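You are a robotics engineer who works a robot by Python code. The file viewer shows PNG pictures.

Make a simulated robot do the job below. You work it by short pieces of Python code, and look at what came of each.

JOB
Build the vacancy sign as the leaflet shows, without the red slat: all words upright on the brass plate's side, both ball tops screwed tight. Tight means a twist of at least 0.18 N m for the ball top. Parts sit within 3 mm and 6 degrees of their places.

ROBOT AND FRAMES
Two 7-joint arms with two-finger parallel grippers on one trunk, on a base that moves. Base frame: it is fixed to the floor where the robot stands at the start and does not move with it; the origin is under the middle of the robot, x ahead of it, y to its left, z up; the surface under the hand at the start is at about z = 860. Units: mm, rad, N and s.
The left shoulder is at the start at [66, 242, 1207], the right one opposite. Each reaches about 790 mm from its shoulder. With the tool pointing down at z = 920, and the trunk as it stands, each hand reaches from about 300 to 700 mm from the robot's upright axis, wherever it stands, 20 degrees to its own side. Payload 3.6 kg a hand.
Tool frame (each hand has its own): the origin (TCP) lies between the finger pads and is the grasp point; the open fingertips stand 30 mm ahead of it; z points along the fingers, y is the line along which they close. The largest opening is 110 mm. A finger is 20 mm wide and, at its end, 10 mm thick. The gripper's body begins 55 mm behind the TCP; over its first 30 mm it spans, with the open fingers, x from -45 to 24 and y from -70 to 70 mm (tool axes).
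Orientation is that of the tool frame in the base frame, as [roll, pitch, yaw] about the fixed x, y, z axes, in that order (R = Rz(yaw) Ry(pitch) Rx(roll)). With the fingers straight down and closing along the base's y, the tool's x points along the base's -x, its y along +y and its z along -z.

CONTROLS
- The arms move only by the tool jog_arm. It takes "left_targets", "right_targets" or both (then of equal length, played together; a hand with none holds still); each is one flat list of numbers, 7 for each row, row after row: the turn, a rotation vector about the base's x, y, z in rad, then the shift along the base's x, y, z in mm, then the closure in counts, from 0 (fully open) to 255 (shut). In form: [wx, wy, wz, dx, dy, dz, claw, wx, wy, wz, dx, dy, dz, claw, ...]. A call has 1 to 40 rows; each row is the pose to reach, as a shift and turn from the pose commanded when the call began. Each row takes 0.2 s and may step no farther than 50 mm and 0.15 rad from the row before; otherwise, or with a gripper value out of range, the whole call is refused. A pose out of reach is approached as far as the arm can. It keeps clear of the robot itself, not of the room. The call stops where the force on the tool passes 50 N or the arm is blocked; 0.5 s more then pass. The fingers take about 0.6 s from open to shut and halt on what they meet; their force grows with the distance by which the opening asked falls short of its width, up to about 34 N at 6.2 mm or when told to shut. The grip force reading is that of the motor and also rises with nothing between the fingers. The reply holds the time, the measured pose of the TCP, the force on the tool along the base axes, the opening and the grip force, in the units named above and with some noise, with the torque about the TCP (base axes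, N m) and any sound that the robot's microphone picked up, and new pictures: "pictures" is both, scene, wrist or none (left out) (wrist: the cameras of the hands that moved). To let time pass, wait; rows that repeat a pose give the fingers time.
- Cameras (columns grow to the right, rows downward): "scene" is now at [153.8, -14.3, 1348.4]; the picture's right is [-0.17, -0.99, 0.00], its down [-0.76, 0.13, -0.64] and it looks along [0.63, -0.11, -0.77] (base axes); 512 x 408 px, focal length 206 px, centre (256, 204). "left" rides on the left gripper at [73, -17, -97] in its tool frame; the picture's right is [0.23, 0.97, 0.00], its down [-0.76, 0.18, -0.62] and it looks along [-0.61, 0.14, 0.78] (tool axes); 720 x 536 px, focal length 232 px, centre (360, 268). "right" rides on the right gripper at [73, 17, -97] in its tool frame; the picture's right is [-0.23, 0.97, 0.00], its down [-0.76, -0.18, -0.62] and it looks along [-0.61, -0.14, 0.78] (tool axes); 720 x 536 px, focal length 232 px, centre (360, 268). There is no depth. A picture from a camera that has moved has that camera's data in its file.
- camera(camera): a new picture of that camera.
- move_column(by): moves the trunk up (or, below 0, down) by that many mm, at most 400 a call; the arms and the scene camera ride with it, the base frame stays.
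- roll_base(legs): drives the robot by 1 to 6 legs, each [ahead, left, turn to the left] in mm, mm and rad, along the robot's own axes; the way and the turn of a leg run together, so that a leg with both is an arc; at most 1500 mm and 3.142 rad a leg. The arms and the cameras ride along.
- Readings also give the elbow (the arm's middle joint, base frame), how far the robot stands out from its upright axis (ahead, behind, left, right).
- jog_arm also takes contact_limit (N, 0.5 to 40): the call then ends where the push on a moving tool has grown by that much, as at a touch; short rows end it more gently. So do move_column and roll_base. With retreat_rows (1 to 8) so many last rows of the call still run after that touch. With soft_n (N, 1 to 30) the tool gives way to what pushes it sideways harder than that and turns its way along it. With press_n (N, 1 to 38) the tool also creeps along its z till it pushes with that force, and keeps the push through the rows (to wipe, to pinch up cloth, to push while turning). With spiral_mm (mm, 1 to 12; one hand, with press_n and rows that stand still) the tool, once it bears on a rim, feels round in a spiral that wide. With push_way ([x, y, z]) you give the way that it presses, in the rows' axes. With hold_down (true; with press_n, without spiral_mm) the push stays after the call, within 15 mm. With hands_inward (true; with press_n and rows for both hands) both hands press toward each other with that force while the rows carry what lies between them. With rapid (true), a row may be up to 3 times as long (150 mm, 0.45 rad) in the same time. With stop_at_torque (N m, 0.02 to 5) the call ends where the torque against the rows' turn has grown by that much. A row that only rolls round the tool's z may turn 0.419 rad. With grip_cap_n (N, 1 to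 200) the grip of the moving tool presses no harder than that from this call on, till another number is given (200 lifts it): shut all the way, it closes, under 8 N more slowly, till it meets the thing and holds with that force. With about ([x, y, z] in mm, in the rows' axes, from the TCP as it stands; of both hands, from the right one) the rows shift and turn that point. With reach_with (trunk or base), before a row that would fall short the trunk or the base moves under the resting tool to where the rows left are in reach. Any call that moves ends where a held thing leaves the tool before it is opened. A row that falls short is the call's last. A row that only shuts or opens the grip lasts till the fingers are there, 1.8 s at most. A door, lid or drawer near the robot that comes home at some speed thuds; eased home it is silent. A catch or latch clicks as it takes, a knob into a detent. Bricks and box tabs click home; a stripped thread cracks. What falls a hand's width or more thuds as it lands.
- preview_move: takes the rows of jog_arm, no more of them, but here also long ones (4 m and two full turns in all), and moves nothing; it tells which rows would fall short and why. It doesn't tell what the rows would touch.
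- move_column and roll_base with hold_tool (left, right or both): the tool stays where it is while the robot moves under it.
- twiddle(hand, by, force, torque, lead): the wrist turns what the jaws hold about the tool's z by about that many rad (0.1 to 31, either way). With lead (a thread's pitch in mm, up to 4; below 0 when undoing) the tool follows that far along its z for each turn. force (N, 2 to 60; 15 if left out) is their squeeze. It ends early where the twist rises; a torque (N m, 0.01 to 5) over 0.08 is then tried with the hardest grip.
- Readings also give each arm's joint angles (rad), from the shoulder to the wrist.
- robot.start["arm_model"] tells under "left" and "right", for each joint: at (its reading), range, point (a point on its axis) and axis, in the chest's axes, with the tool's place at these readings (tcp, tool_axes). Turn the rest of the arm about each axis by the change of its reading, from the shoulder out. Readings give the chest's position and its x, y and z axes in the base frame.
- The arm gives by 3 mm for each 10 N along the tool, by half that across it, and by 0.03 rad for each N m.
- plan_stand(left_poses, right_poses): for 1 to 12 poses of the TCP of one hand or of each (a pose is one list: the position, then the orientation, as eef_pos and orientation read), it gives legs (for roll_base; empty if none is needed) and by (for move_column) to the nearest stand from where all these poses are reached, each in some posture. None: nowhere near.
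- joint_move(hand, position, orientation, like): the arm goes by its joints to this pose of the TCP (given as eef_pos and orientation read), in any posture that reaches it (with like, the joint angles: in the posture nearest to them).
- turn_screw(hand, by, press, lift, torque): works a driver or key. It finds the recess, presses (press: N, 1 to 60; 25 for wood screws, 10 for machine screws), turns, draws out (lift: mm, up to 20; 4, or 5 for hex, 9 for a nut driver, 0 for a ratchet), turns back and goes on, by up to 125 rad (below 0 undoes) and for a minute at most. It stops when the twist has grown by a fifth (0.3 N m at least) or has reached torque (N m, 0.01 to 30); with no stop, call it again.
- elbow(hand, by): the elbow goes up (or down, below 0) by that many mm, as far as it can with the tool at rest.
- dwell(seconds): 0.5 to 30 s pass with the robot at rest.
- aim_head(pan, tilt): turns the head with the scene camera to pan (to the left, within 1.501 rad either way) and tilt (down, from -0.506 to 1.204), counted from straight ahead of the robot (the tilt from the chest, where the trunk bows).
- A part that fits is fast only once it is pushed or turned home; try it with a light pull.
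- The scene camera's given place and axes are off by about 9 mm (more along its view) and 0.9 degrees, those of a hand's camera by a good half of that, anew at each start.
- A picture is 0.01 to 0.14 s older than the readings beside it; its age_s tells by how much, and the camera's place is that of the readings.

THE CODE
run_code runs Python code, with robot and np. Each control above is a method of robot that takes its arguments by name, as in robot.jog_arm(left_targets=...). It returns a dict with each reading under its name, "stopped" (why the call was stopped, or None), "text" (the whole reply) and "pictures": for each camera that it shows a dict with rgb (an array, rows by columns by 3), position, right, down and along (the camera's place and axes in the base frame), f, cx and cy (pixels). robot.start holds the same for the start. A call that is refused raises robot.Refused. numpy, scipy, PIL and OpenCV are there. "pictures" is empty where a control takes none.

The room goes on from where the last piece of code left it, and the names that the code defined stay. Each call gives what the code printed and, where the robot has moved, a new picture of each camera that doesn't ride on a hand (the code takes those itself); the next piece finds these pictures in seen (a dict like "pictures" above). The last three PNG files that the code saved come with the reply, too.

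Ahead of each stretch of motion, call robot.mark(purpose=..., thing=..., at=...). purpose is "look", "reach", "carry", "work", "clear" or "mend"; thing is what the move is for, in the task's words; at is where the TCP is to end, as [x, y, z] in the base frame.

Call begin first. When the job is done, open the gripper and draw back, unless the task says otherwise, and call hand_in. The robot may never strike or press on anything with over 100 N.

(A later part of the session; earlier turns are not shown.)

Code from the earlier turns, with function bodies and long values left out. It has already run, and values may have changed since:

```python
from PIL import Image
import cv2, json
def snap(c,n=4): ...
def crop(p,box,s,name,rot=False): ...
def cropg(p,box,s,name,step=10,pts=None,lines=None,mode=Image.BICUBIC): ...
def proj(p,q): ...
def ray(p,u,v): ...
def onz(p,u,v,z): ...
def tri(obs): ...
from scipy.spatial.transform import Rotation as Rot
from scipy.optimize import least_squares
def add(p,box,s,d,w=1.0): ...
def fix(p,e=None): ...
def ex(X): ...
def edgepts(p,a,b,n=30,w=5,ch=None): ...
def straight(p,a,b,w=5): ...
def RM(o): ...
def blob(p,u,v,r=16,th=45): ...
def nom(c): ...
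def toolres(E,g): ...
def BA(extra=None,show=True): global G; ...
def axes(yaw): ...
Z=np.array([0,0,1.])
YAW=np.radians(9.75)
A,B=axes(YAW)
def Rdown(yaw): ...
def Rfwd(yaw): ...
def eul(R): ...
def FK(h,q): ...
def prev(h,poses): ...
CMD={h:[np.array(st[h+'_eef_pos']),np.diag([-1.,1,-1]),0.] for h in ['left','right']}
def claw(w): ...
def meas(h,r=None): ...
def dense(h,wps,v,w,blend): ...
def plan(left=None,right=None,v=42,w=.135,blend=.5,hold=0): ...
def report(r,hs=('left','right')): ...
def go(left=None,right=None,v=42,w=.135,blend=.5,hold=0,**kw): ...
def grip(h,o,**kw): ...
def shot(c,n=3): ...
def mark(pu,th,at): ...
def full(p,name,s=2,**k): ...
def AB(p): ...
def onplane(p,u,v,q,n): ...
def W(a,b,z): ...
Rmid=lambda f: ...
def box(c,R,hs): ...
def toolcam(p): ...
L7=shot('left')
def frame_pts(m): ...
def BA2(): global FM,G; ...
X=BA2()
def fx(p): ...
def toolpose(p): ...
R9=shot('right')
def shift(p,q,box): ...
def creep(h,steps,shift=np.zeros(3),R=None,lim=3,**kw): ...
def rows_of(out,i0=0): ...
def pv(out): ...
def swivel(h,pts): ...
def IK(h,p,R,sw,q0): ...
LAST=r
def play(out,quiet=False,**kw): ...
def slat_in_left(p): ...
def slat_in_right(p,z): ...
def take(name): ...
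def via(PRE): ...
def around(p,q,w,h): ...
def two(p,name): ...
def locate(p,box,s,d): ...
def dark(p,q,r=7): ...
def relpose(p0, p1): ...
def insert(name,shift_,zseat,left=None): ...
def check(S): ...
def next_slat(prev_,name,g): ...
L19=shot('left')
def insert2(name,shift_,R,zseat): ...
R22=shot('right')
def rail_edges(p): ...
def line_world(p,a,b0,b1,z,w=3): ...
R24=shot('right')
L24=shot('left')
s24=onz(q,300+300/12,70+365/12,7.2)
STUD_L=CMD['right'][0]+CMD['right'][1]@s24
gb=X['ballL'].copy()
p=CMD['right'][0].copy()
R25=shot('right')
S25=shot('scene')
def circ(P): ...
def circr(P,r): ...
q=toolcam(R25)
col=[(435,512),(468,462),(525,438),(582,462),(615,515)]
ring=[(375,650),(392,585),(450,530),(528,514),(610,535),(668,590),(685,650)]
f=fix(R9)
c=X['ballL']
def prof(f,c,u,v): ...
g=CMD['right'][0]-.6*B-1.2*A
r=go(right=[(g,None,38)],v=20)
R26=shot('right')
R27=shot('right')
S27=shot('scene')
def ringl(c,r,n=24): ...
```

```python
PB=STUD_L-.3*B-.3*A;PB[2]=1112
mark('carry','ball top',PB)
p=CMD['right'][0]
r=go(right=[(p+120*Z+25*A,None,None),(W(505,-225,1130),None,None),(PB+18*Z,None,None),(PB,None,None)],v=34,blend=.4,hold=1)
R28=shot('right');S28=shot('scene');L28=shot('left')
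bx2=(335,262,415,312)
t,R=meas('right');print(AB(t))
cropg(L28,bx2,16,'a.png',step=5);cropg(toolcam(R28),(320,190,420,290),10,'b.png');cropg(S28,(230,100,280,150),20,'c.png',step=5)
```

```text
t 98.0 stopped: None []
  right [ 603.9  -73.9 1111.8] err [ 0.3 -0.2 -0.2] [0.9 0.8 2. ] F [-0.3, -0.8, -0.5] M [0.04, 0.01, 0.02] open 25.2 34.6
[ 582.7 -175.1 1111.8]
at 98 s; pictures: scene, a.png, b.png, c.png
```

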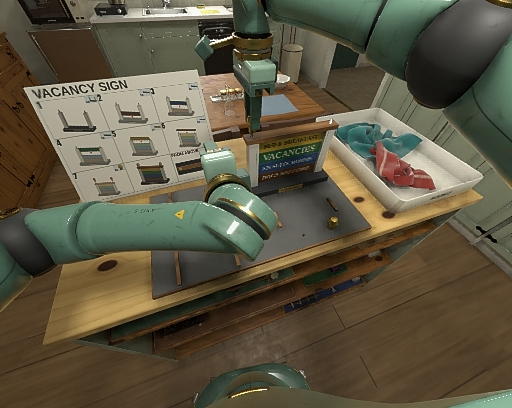

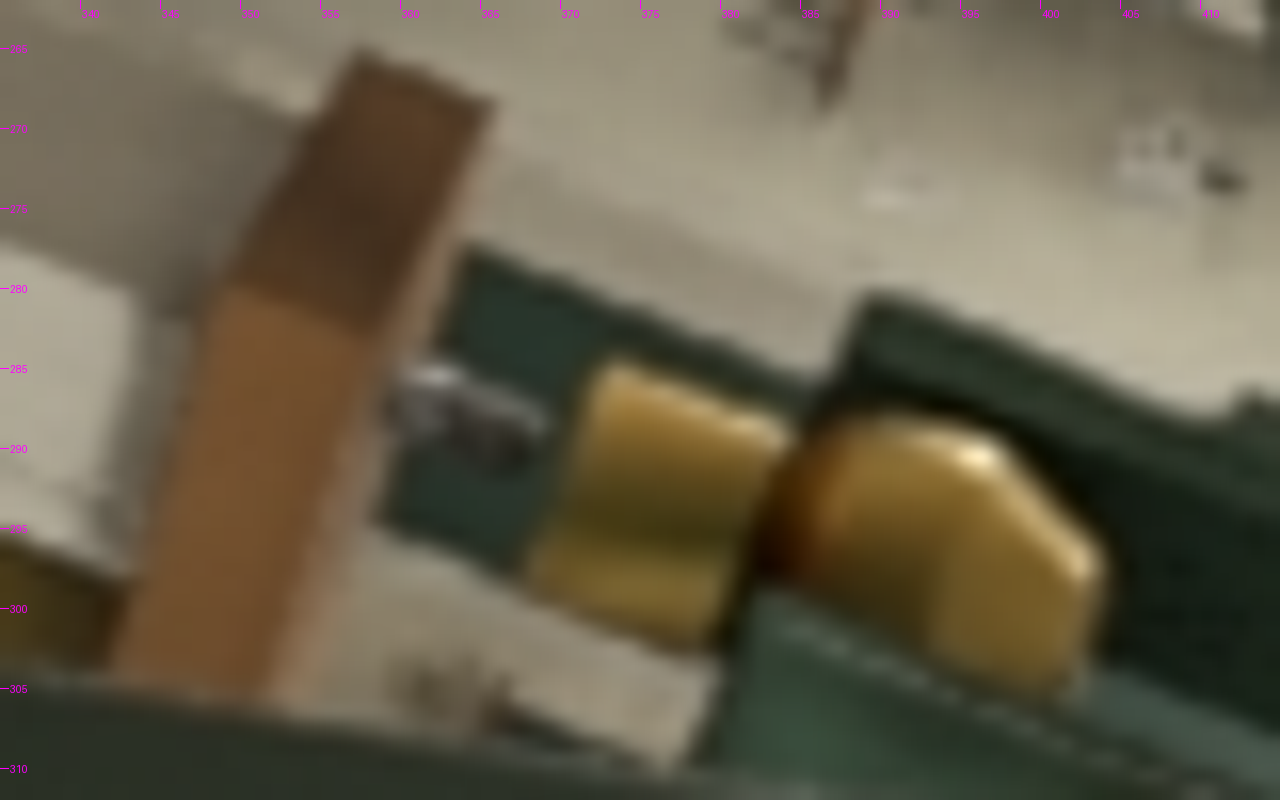

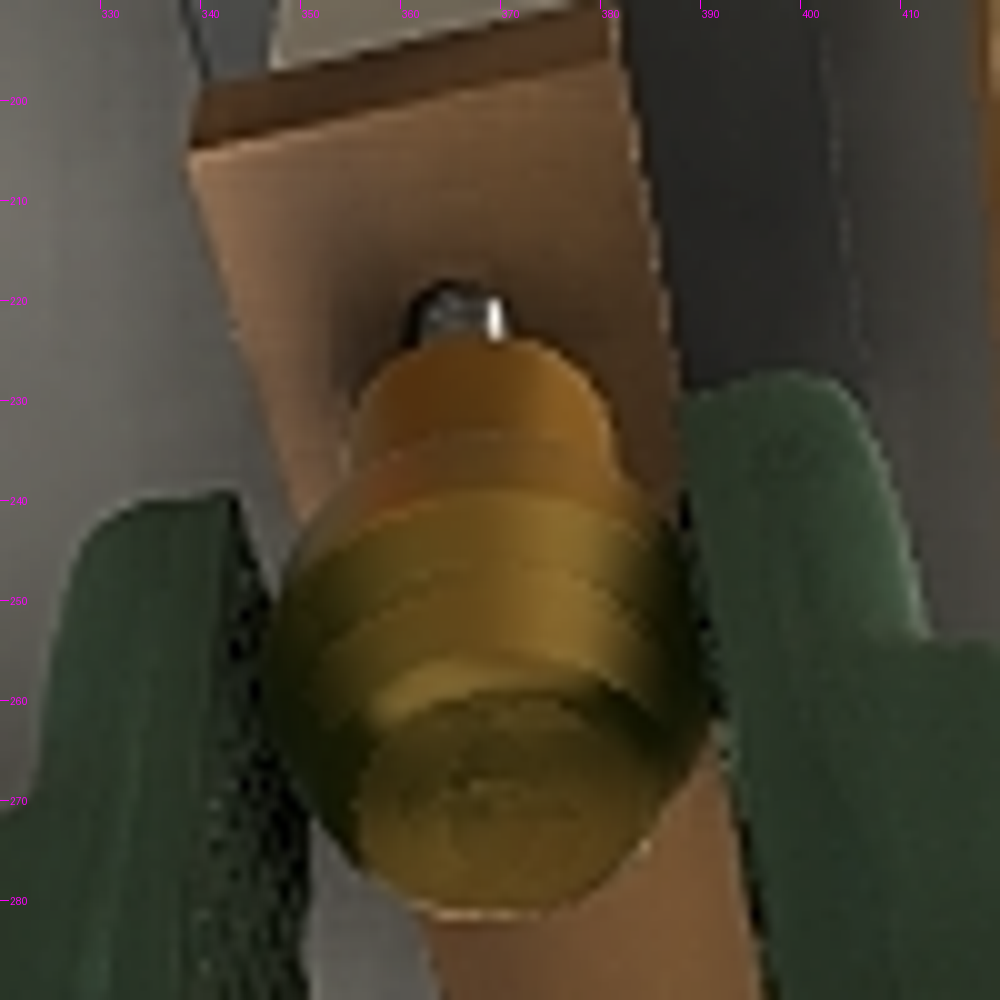

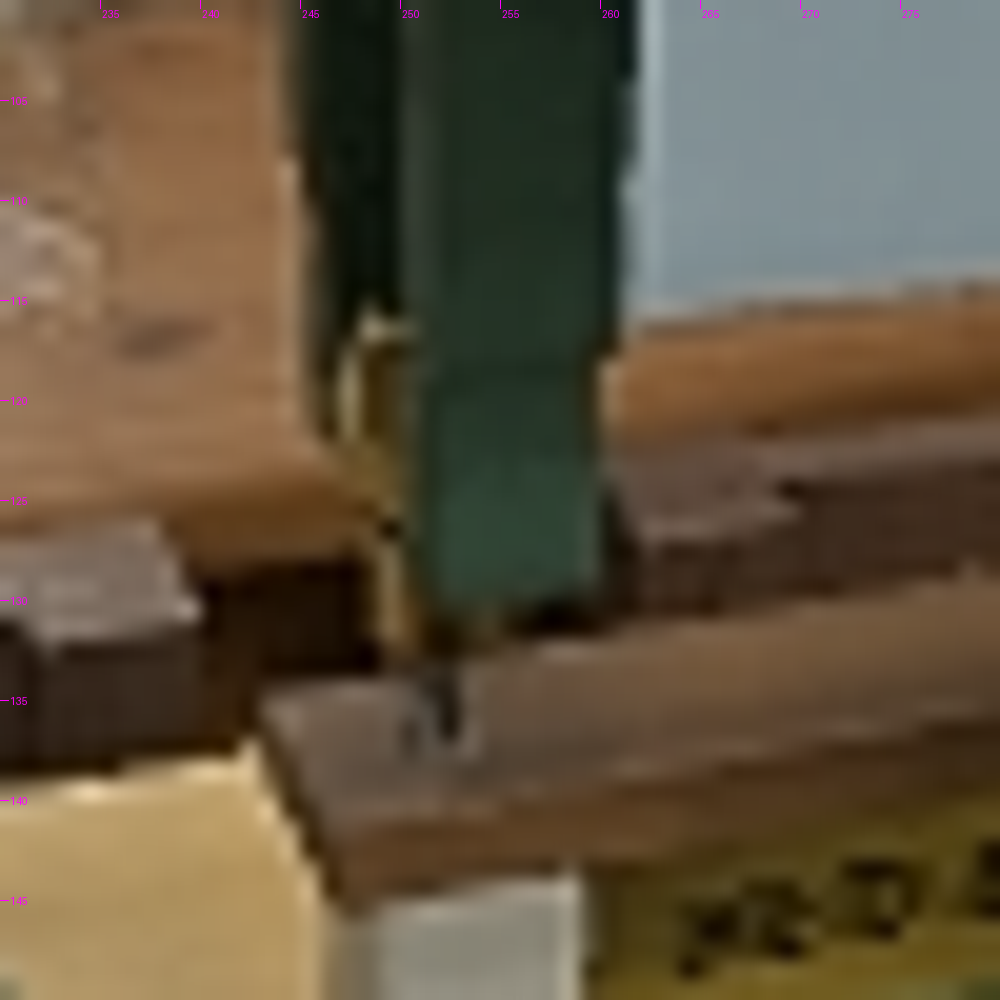

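```python
q=toolcam(R28)
for z in (59.5,60.5):
    c1,c2=onz(q,320+186/10,190+155/10,z),onz(q,320+615/10,190+57/10,z)
    print(z,'corners',c1,c2,'hole rim',onz(q,320+457/10,190+280/10,z),'stud',onz(q,320+460/10,190+325/10,z))
print('R22 corners',onz(toolcam(R22),540/2,101/2,18.2),onz(toolcam(R22),709/2,43/2,18.2))
P=np.array([onz(q,320+x/10,190+y/10,45) for x,y in [(352,440),(385,372),(485,337),(575,368),(612,440)]]);print('collar',circ(P),circr(P,8.5))
L28['de']=L19['de'];f=fx(L28);n=X['sL']-f['position'];n[2]=0;n/=np.linalg.norm(n);m=np.cross(n,Z);print(AB(n*100),AB(m*100))
for nm,(x,y) in dict(tip=(527,442),foot=(400,400),c1=(605,355),c2=(515,592),c3=(795,430),c4=(712,662)).items():
    P=onplane(f,335+x/16,262+y/16,X['sL'],n);print(nm,((P-X['sL'])@m).round(2),P[2].round(1))
```

```text
59.5 corners [ 18.497 -15.889  59.5  ] [18.565 13.294 59.5  ] hole rim [ 5.457 -0.143 59.5  ] stud [ 2.045 -0.678 59.5  ]
60.5 corners [ 18.106 -16.086  60.5  ] [18.174 13.294 60.5  ] hole rim [ 4.979 -0.234 60.5  ] stud [ 1.544 -0.772 60.5  ]
R22 corners [ 92.696 -14.67   18.2  ] [92.702 14.782 18.2  ]
collar [-0.158  0.043  8.63 ] [0.004 0.08 ]
[ 73.9 -67.3   0. ] [-67.3 -73.9   0. ]
tip -0.44 1063.2
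foot 0.17 1053.7
c1 -8.3 1066.1
c2 9.77 1066.4
c3 -8.37 1080.7
c4 9.09 1081.2
at 98 s; pictures: none, as the robot has not moved
```

```python
r=creep('right',[1,1,1,1,1,1,1,1,1],shift=1.7*B-.7*A,lim=3)
R29=shot('right');L29=shot('left')
print(r['text'])
cropg(L29,bx2,16,'a.png',step=5);cropg(toolcam(R29),(320,190,420,290),10,'b.png')
```

```text
t 99.8 stopped: stopped in row 7 (right hand): the force on the tool changed by as much as was asked; the commanded pose now lies on the row's line, as far along as the tool got []
  right [ 601.6  -72.1 1107.9] err [-1.   0.1  0. ] [ 0.3 -1.6  3. ] F [0.9, -0.1, -0.9] M [0.01, -0.01, 0.03] open 25.2 33.6
time: 99.8
left_eef_pos: [488.9, 18.0, 1062.3]
left_orientation: [1.89, 0.003, 1.737]
left_wrist_force: [1.0, -0.6, -0.4]
left_moment: [0.01, -0.03, 0.04]
left_opening: 68.7
left_grasp_force: 0.1
left_joint angles: [1.276, 0.188, -1.496, 2.049, 1.033, -2.693, 1.093]
left_elbow: [351.2, 273.4, 1083.7]
right_eef_pos: [601.6, -72.1, 1107.9]
right_orientation: [3.14, 0.0, 1.744]
right_wrist_force: [0.9, -0.1, -0.9]
right_moment: [0.01, -0.01, 0.03]
right_opening: 25.2
right_grasp_force: 33.6
right_joint angles: [1.897, 0.115, -1.639, 0.874, -2.075, 2.044, -1.669]
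right_elbow: [372.6, -248.8, 1267.7]
right joints allow a turn about the tool's z of: [4.887, -1.396]
trunk travel left (down, up): [-323.0, 440.0]
robot x, y, heading: [3.9, 1.0, -0.004]
stands out: [661.0, 270.0, 333.0, 318.0]
chest position: [46.8, -1.2, 1209.6]
chest axes: [[0.9917, 0.0, -0.1284], [0.0, 1.0, 0.0], [0.1284, 0.0, 0.9917]]
head pan, tilt: [-0.168, 0.88]
stopped in row 7 (right hand): the force on the tool changed by as much as was asked; the commanded pose now lies on the row's line, as far along as the tool got
at 100 s; pictures: scene, a.png, b.png
```

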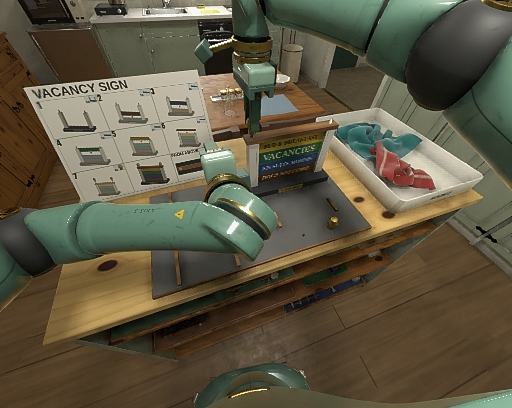

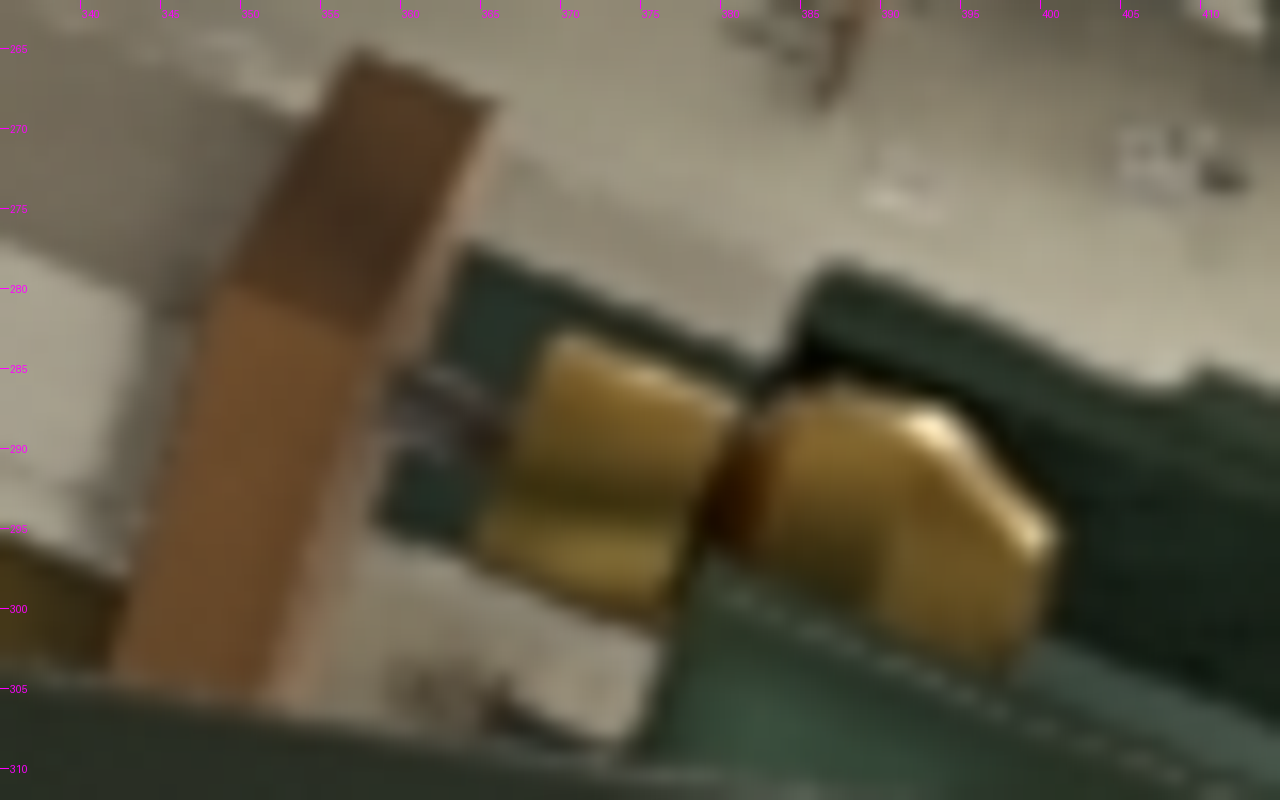

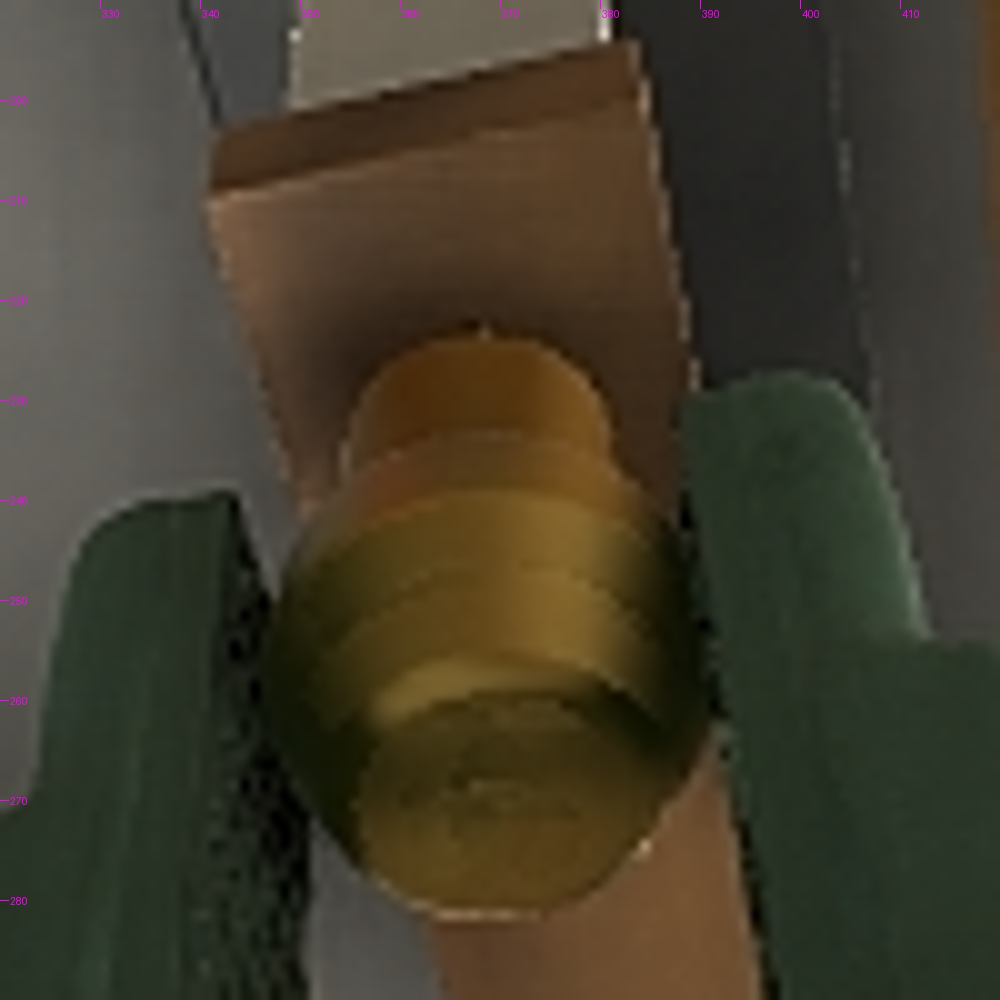

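```python
q=toolcam(R29);z=56.2
c1,c2=onz(q,320+205/10,190+200/10,z),onz(q,320+641/10,190+92/10,z);print(c1,c2,(c1+c2)/2-[16.35+.6,-.6,0])
def rail_y(p,z):
    q=toolcam(p);o=[]
    for s in (-1,1):
        e=edgepts(p,proj(q,[14,s*15,z]),proj(q,[0,s*15,z]),10,3.5);o.append(np.median([onz(q,*uv,z) for uv in e],0)[1])
    return o,np.mean(o)
print(rail_y(R28,60),rail_y(R29,56.2))
def rect(p,name,ns=None):
    f=fx(p);ss=np.arange(-25,25,.05);zz=np.arange(1105,1040,-.05)
    Pw=X['sL'][None,None]*[1,1,0]+ss[None,:,None]*m+zz[:,None,None]*Z
    uv=proj(f,Pw.reshape(-1,3)).reshape(2,len(zz),len(ss))
    im=cv2.remap(p['rgb'],(uv[0]-.5).astype(np.float32),(uv[1]-.5).astype(np.float32),cv2.INTER_CUBIC)
    im=np.clip((im/255.)**.7*255,0,255).astype(np.uint8)
    for s in (-8.5,-3,3,8.5): im[::6,int((s+25)/.05)]=(0,255,255)
    return im[:,100:-100]
for p_ in (L24,L29): p_['de']=L19['de']
Image.fromarray(np.hstack([rect(L24,0),rect(L29,0)])).save('a.png')
```

```text
[ 16.486 -14.905  56.2  ] [17.201 14.523 56.2  ] [-0.107  0.409 56.2  ]
([np.float64(-16.01641568789806), np.float64(13.900905928292229)], np.float64(-1.057754879802916)) ([np.float64(-14.999716532379065), np.float64(14.984672373090469)], np.float64(-0.007522079644298074))
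at 100 s; pictures: a.png
```

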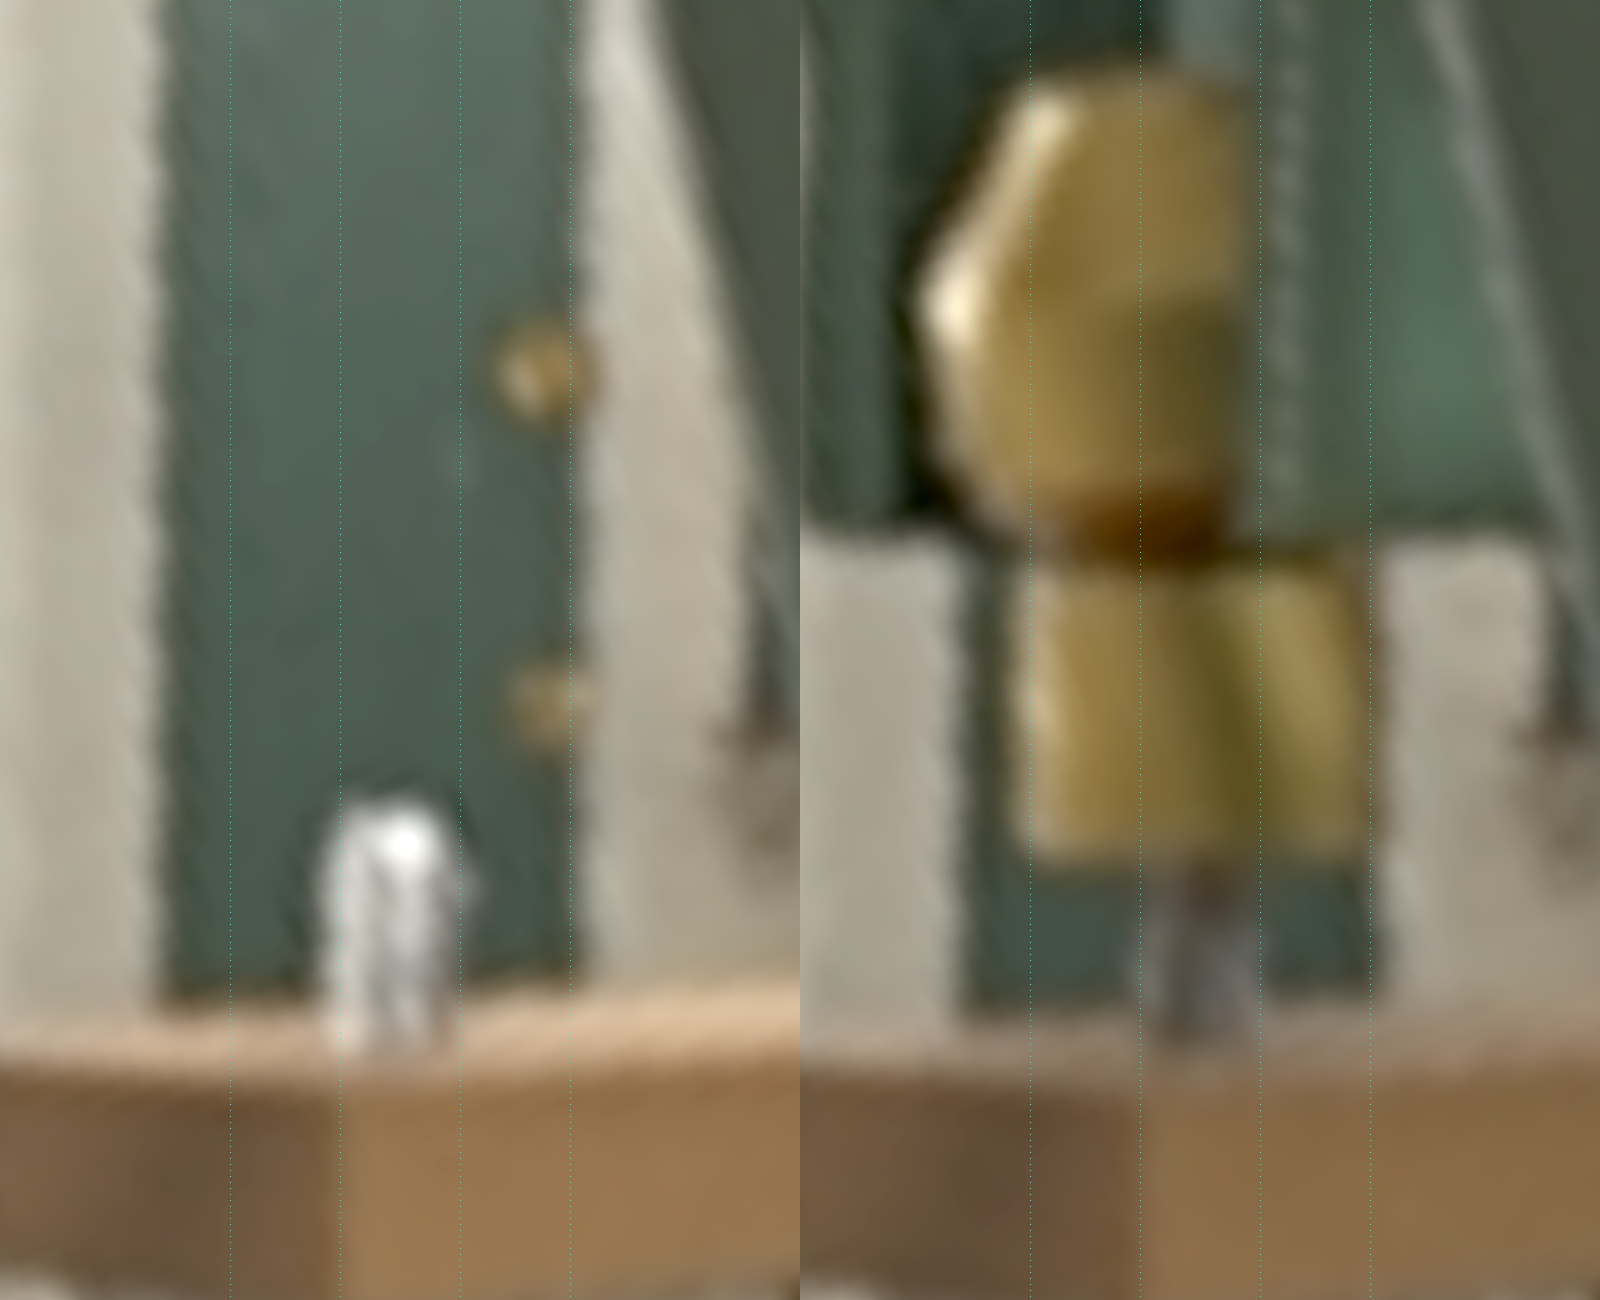

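```python
def spin(h,ang,step=.33,**kw):
    p,R,c=CMD[h];n=int(np.ceil(abs(ang)/step))
    out={h:[(p,Rot.from_rotvec(-Z*ang*(i+1)/n).as_matrix()@R,c) for i in range(n)]}
    return play(out,**kw)
AXL=CMD['right'][0].copy()
mark('work','ball top',AXL-9.5*Z)
r=spin('right',4.0,press_n=4,stop_at_torque=.15);print(r['text'])
R30=shot('right');L30=shot('left');L30['de']=L19['de']
Image.fromarray(np.hstack([rect(L29,0),rect(L30,0)])).resize((800,650)).save('a.png');cropg(toolcam(R30),(320,190,420,290),8,'b.png')
```

```text
Traceback (most recent call last):
  File "code56", line 8, in <module>
    r=spin('right',4.0,press_n=4,stop_at_torque=.15);print(r['text'])
  File "code56", line 5, in spin
    return play(out,**kw)
  File "code32", line 10, in play
    if 'fall short' in t: raise Exception(t)
                          ^^^^^^^^^^^^^^^^^^
Exception: right hand would fall short: row 11, 12, 13 (row 11: joint 7 at its end (1 is at the shoulder); short by 0.0 mm and 1.501 rad; another posture of the arm reaches the last pose; with reach_with the robot looks for a place from which the rows are in reach)
at 100 s; pictures: scene
```

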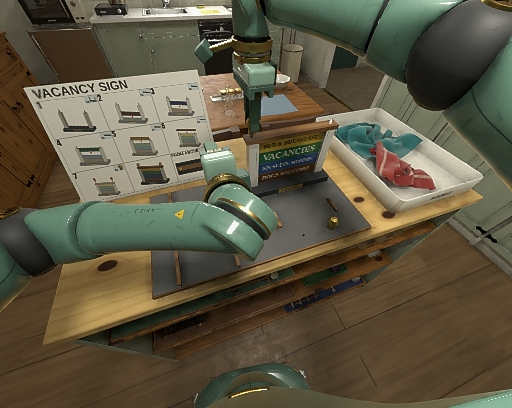

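```python
def spin(h,ang,step=.33,dz=0,c=None,**kw):
    global LAST
    p,R,c0=CMD[h];c=c0 if c is None else c;n=int(np.ceil(abs(ang)/step));rows=[]
    for i in range(n): rows+=[0,0,-ang*(i+1)/n,0,0,dz*(i+1)/n,c]
    a={h+'_targets':[float(x) for x in rows]};t=robot.preview_move(**a)['text']
    if 'fall short' in t: raise Exception(t)
    r=robot.jog_arm(**a,**kw);LAST=r
    CMD[h]=[p+dz*Z,Rot.from_rotvec(-Z*ang).as_matrix()@R,c];report(r,[h]);return r
r=spin('right',4.0,press_n=4,stop_at_torque=.15);print(r['text'])
R30=shot('right');L30=shot('left');L30['de']=L19['de']
Image.fromarray(np.hstack([rect(L29,0),rect(L30,0)])).resize((800,650)).save('a.png');cropg(toolcam(R30),(320,190,420,290),8,'b.png')
```

```text
t 102.8 stopped: None []
  right [ 601.7  -72.1 1102.6] err [-0.9  0.1 -5.3] [-4.3  4.3  3. ] F [-0.4, -0.1, 2.7] M [-0.02, 0.02, -0.02] open 25.2 34.2
time: 102.8
left_eef_pos: [488.3, 17.9, 1062.5]
left_orientation: [1.887, 0.002, 1.738]
left_wrist_force: [0.1, -0.1, 0.5]
left_moment: [-0.01, -0.03, 0.01]
left_opening: 68.7
left_grasp_force: 0.0
left_joint angles: [1.276, 0.188, -1.496, 2.049, 1.033, -2.693, 1.093]
left_elbow: [352.1, 272.0, 1082.8]
right_eef_pos: [601.7, -72.1, 1102.6]
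right_orientation: [3.141, -0.006, -2.256]
right_wrist_force: [-0.4, -0.1, 2.7]
right_moment: [-0.02, 0.02, -0.02]
right_opening: 25.2
right_grasp_force: 34.2
right_joint angles: [1.738, 0.096, -1.292, 0.869, -2.56, 2.29, 2.182]
right_elbow: [378.5, -244.1, 1228.1]
right joints allow a turn about the tool's z of: [0.873, -5.411]
trunk travel left (down, up): [-323.0, 440.0]
robot x, y, heading: [3.9, 1.0, -0.004]
stands out: [660.0, 270.0, 333.0, 319.0]
chest position: [46.3, 0.5, 1209.1]
chest axes: [[0.9918, 0.0, -0.1278], [0.0, 1.0, 0.0001], [0.1278, -0.0001, 0.9918]]
head pan, tilt: [-0.168, 0.88]
at 103 s; pictures: scene, a.png, b.png
```

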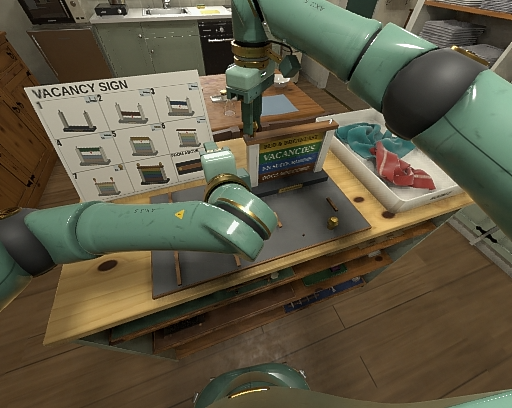

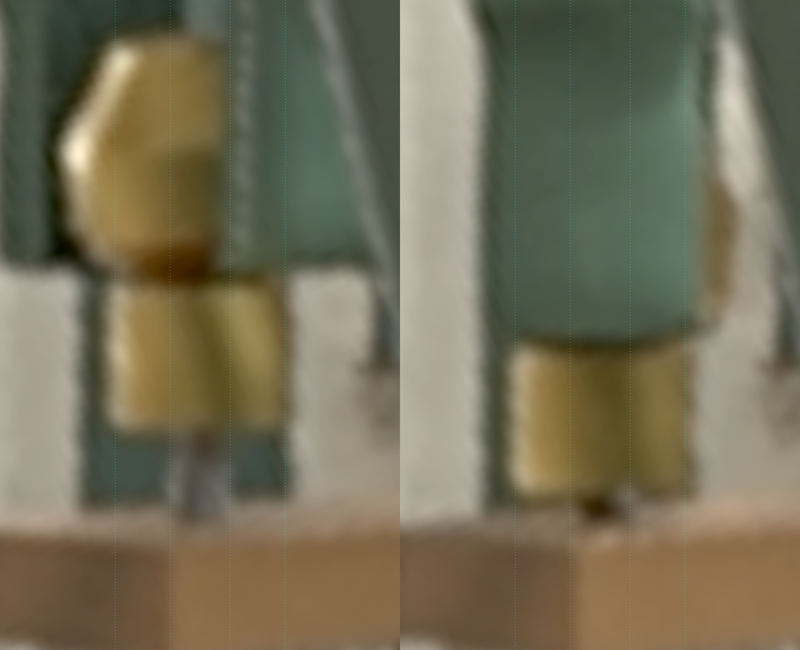

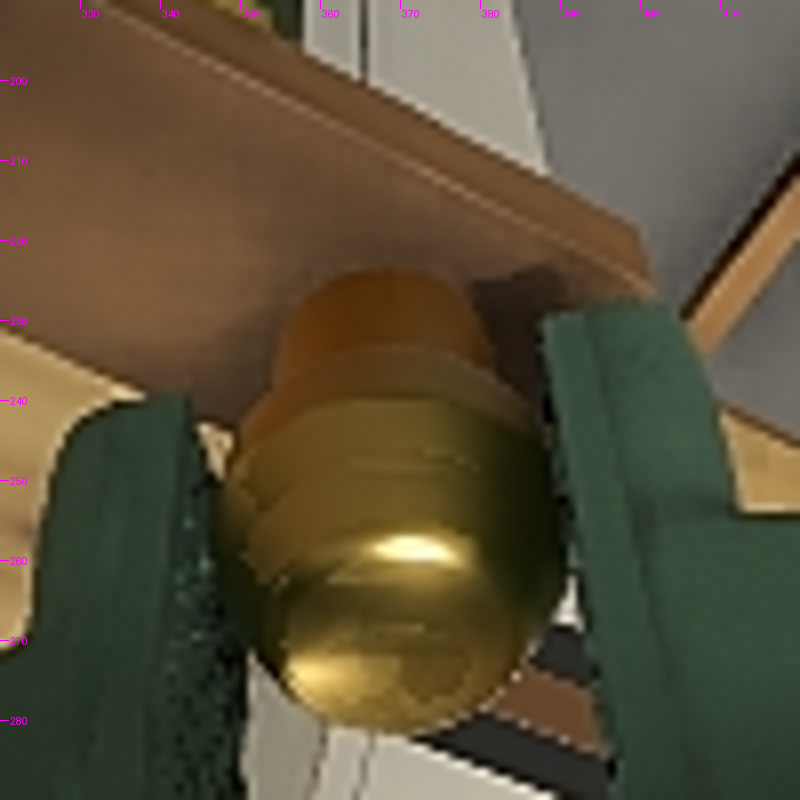

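```python
r=robot.twiddle(hand='right',by=28,force=15,torque=.26,lead=1.0);LAST=r;print(r['text'])
R31=shot('right');L31=shot('left');L31['de']=L19['de'];S31=shot('scene');check(S31)
Image.fromarray(np.hstack([rect(L30,0),rect(L31,0)])).resize((800,650)).save('a.png');cropg(toolcam(R31),(320,190,420,290),8,'b.png');cropg(S31,(230,90,350,200),8,'c.png')
```

```text
time: 161.6
left_eef_pos: [488.6, 18.0, 1062.4]
left_orientation: [1.887, 0.002, 1.738]
left_wrist_force: [-0.1, 0.1, 0.6]
left_mean force: [0.42, 0.27, -0.24]
left_moment: [-0.02, 0.0, 0.01]
left_opening: 68.7
left_grasp_force: 0.1
left_joint angles: [1.276, 0.188, -1.496, 2.049, 1.033, -2.693, 1.093]
left_elbow: [352.1, 272.0, 1082.8]
right_eef_pos: [601.6, -71.5, 1101.3]
right_orientation: [-3.14, 0.005, 0.297]
right_wrist_force: [0.3, 0.3, 0.5]
right_mean force: [0.02, 0.08, -0.87]
right_moment: [0.02, 0.0, 0.02]
right_opening: 39.9
right_grasp_force: 0.1
right_joint angles: [2.002, 0.091, -1.925, 0.878, -1.716, 1.854, -0.162]
right_elbow: [369.1, -242.2, 1289.2]
trunk travel left (down, up): [-323.0, 440.0]
robot x, y, heading: [3.9, 1.0, -0.004]
stands out: [702.0, 270.0, 333.0, 320.0]
chest position: [46.6, 0.6, 1209.1]
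chest axes: [[0.9918, 0.0, -0.1281], [0.0, 1.0, 0.0], [0.1281, 0.0, 0.9918]]
head pan, tilt: [-0.168, 0.88]
fingers rolled: 22.532
strokes: 10
stopped: the twist at the wrist rose to the torque asked for
(array([-10.37,   2.48]), 0.596) (array([-1.1, -0.1]), 0.319) (array([-0.27,  0.08]), 0.994) (array([-0.3 ,  0.09]), 0.988)
at 162 s; pictures: scene, a.png, b.png, c.png
```

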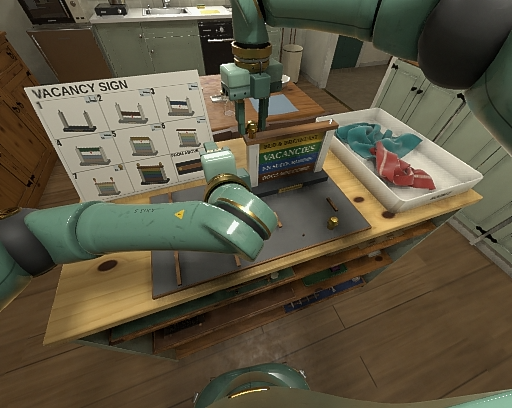

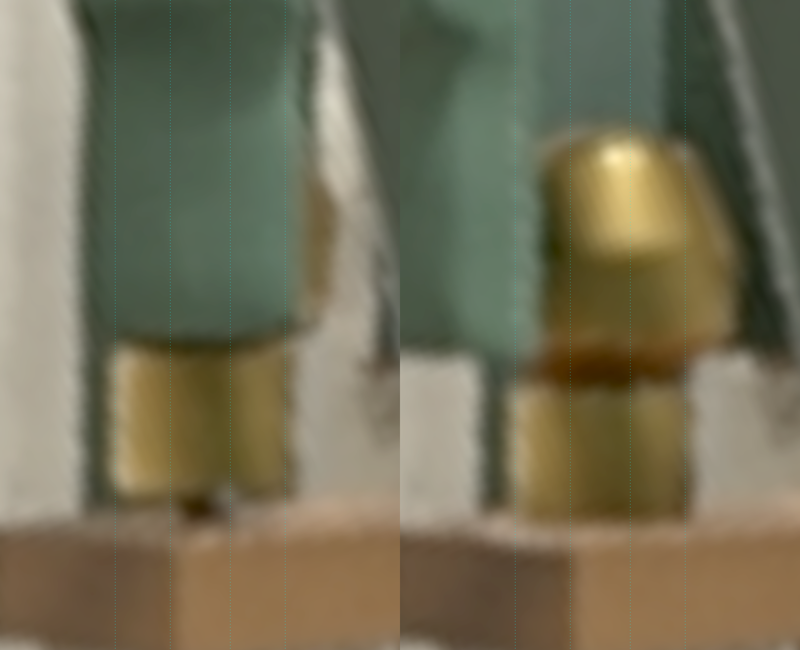

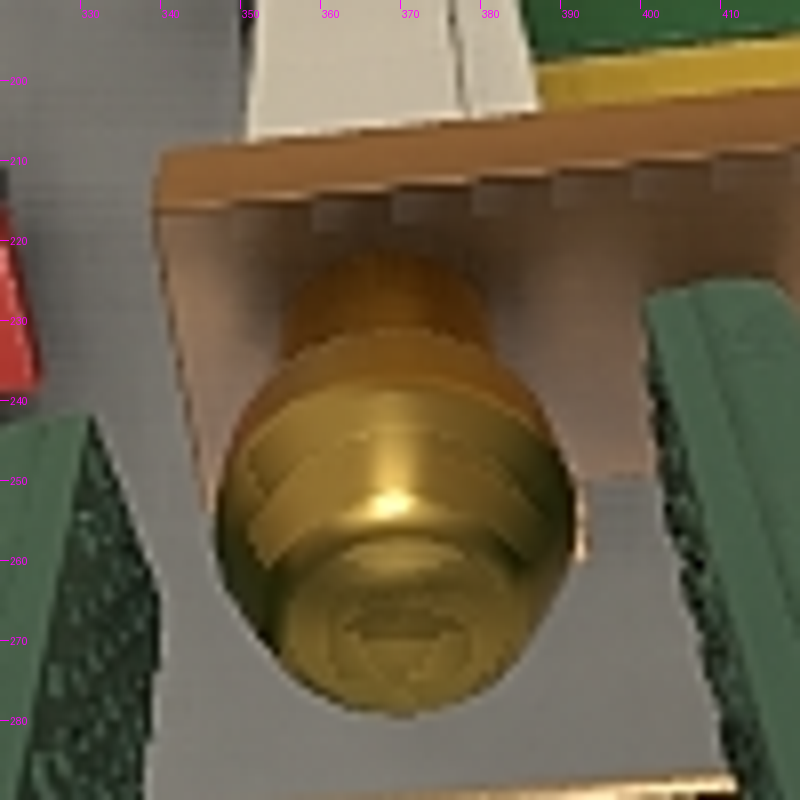

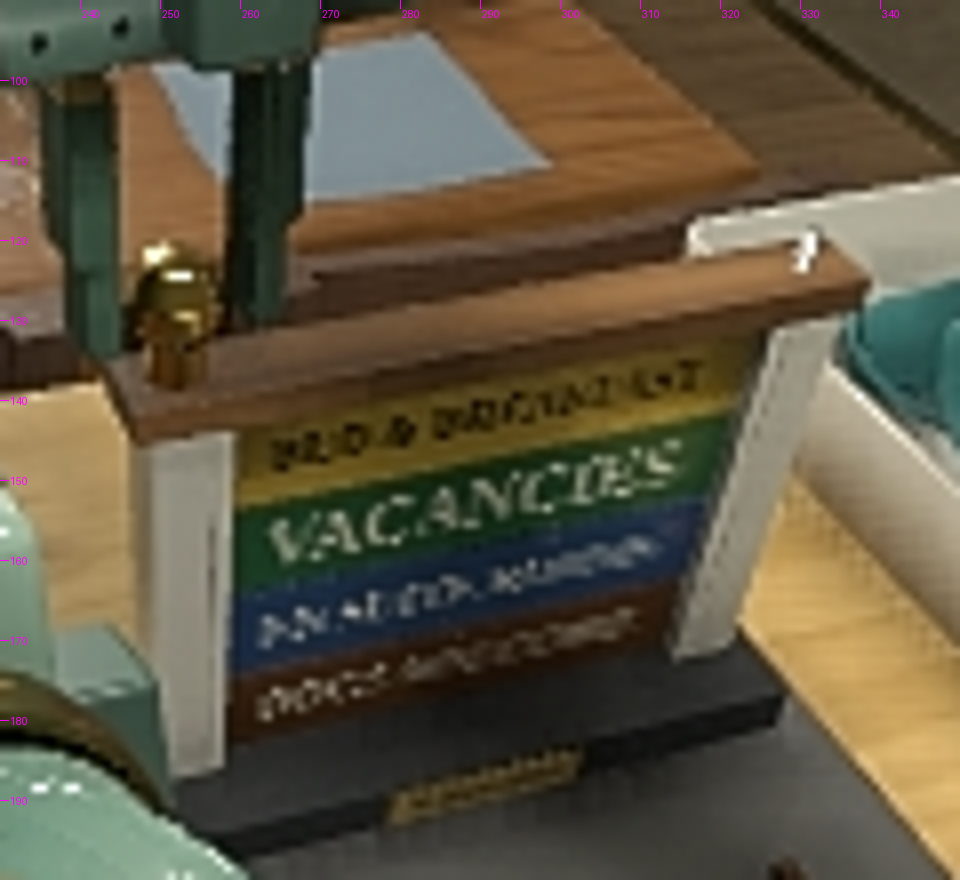

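```python
t,R=meas('right');CMD['right']=[t+[.9,-.1,0],Rdown(.297-np.pi/2-.002),claw(40)]
gb=X['ballR'].copy();gb[2]=916;gb+=-.4*A-.6*B
p=CMD['right'][0].copy();p[2]=1140
mark('reach','ball top',gb)
r=go(right=[(p,None,None),(W(480,-280,1110),Rdown(-.3),42),(gb+80*Z,Rdown(YAW),None),(gb+32*Z,None,None)],blend=.35,hold=1)
R32=shot('right');S32=shot('scene');check(S32);print(r['right_joint angles'])
cropg(toolcam(R32),(300,150,440,290),8,'a.png',lines=ringl([0,0,77],8.6)+ringl([0,0,51.5],13));cropg(S32,(230,90,350,200),8,'c.png')
```

```text
t 165.1 stopped: None []
  right [ 435.2 -258.1  945.6] err [-0.9 -0.4 -2.4] [-4.5  2.9 -1. ] F [0.0, 0.2, -0.1] M [-0.01, -0.01, 0.02] open 39.9 0.0
(array([-11.8 ,   2.53]), 0.572) (array([-0.81, -0.88]), 0.361) (array([-3.04, -2.93]), 0.413) (array([-3.14,  1.72]), 0.302) 
[1.939, 0.913, -2.11, 1.99, -1.983, 1.419, -1.11]
at 165 s; pictures: scene, a.png, c.png
```

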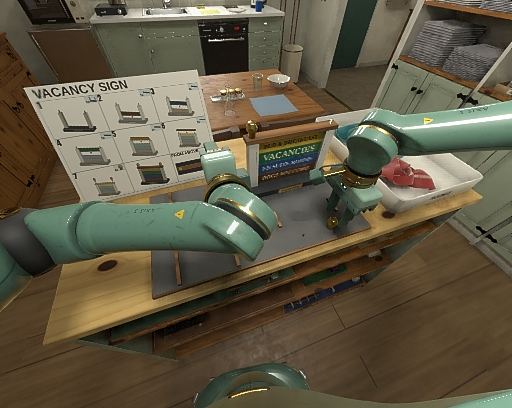

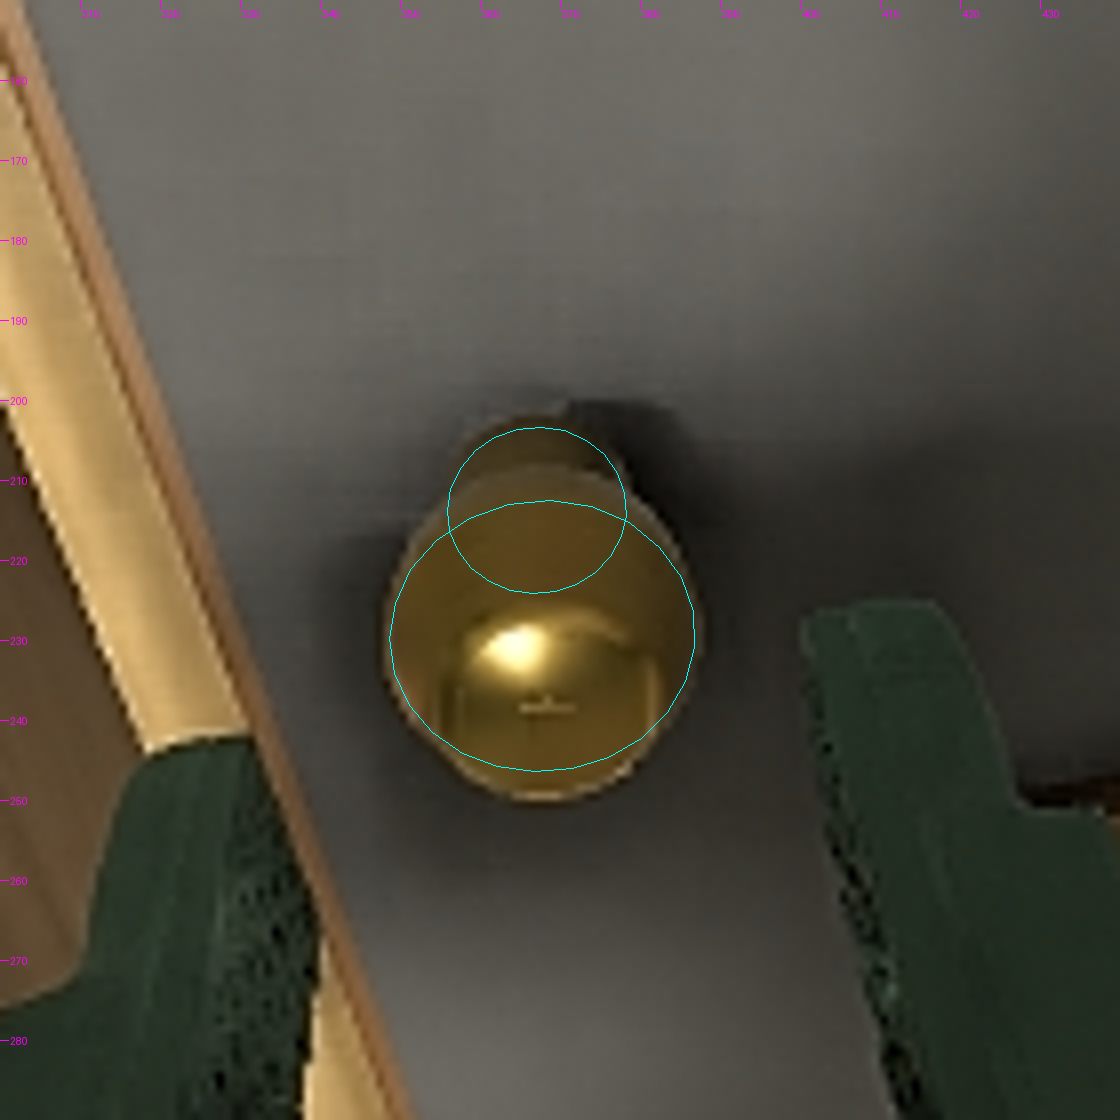

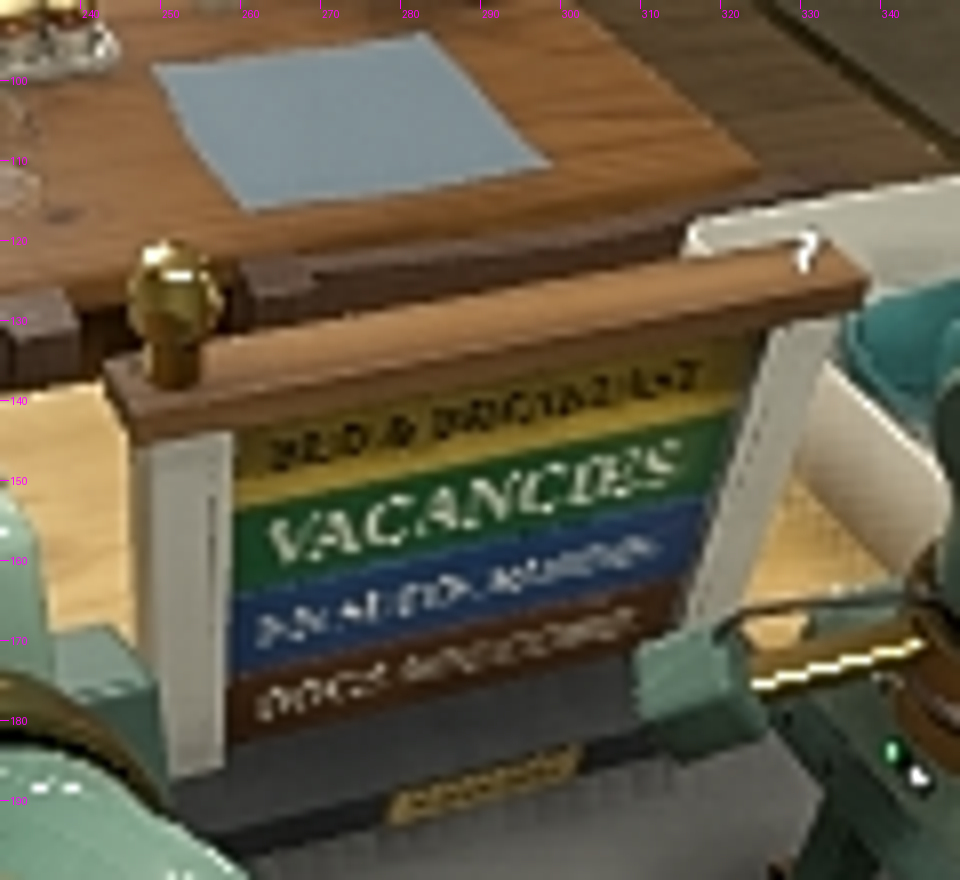

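```python
q=toolcam(R32)
a=onz(toolcam(R25),300+525/8,150+438/8,76.8);b=onz(q,300+538/8,150+413/8,74.2)
a2=onz(toolcam(R25),300+529/8,150+653/8,50.5);b2=onz(q,300+544/8,150+634/8,47.9);print(b-a,b2-a2)
dx=-.6+((b-a)[0]+(b2-a2)[0])/2;dy=b2[1];print(dx,dy)
# bring my book-keeping in line with the readings
CMD['right'][0]=CMD['right'][0]-2.4*Z;CMD['right'][1]=Rot.from_rotvec([-.0045,.002,-.001]).as_matrix()@CMD['right'][1]
g=CMD['right'][0]+(dx-.3)*B+(dy-.5)*A;g[2]=916.2
mark('reach','ball top',g)
r=go(right=[(g,Rdown(YAW),None)],v=20)
assert r['stopped'] is None and np.linalg.norm(r['right_wrist_force'])<3
grip('right',0);assert 24<LAST['right_opening']<27
R33=shot('right')
PB=X['sR']-.1*B+.2*A;PB[2]=1112
mark('carry','ball top',PB)
p=CMD['right'][0]
r=go(right=[(p+120*Z+25*A,None,None),(W(505,-360,1130),None,None),(PB+18*Z,None,None),(PB,None,None)],v=34,blend=.4,hold=1)
R34=shot('right');S34=shot('scene');print(AB(meas('right')[0]));print(r['text'])
cropg(toolcam(R34),(320,190,420,290),10,'b.png',lines=ringl([0,0,45],8.6));cropg(S34,(305,90,355,140),20,'c.png',step=5);full(R34,'a.png',1.5)
```

```text
[ 3.14   1.867 -2.6  ] [ 2.886  1.86  -2.6  ]
2.412924734117618 0.6504646686781399
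t 166.2 stopped: None []
  right [ 434.1 -257.   917.2] err [-1.8 -1.4  1. ] [2.9 1.1 1. ] F [-0.8, 0.0, 0.7] M [0.0, -0.03, 0.01] open 39.9 0.1
t 166.7 stopped: None []
  right [ 433.7 -256.8  917.5] err [-2.2 -1.2  1.3] [2.9 1.1 1. ] F [0.4, -0.5, -0.1] M [0.01, 0.0, -0.01] open 25.1 33.7
t 169.7 stopped: None []
  right [ 638.1 -286.2 1112.5] err [-1.6  0.8  0.5] [2.9 1.1 1. ] F [0.8, 0.2, 0.2] M [0.04, 0.02, 0.0] open 25.1 33.9
[ 580.4 -390.1 1112.5]
time: 169.7
left_eef_pos: [488.7, 17.6, 1062.3]
left_orientation: [1.887, 0.002, 1.738]
left_wrist_force: [-0.5, 0.3, -0.8]
left_moment: [0.02, -0.02, -0.05]
left_opening: 68.7
left_grasp_force: 0.0
left_joint angles: [1.276, 0.188, -1.494, 2.051, 1.035, -2.695, 1.091]
left_elbow: [349.6, 269.8, 1080.1]
right_eef_pos: [638.1, -286.2, 1112.5]
right_orientation: [-3.141, -0.003, 1.742]
right_wrist_force: [0.8, 0.2, 0.2]
right_moment: [0.04, 0.02, 0.0]
right_opening: 25.1
right_grasp_force: 33.9
right_joint angles: [2.039, 0.387, -2.093, 0.73, -1.681, 1.897, -2.096]
right_elbow: [351.6, -336.1, 1293.1]
right joints allow a turn about the tool's z of: [5.061, -0.873]
trunk travel left (down, up): [-323.0, 440.0]
robot x, y, heading: [3.9, 1.0, -0.004]
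stands out: [697.0, 270.0, 332.0, 408.0]
chest position: [45.6, 0.9, 1209.5]
chest axes: [[0.9917, 0.0, -0.1286], [0.0, 1.0, 0.0003], [0.1286, -0.0003, 0.9917]]
head pan, tilt: [-0.168, 0.88]
at 170 s; pictures: scene, b.png, c.png, a.png
```

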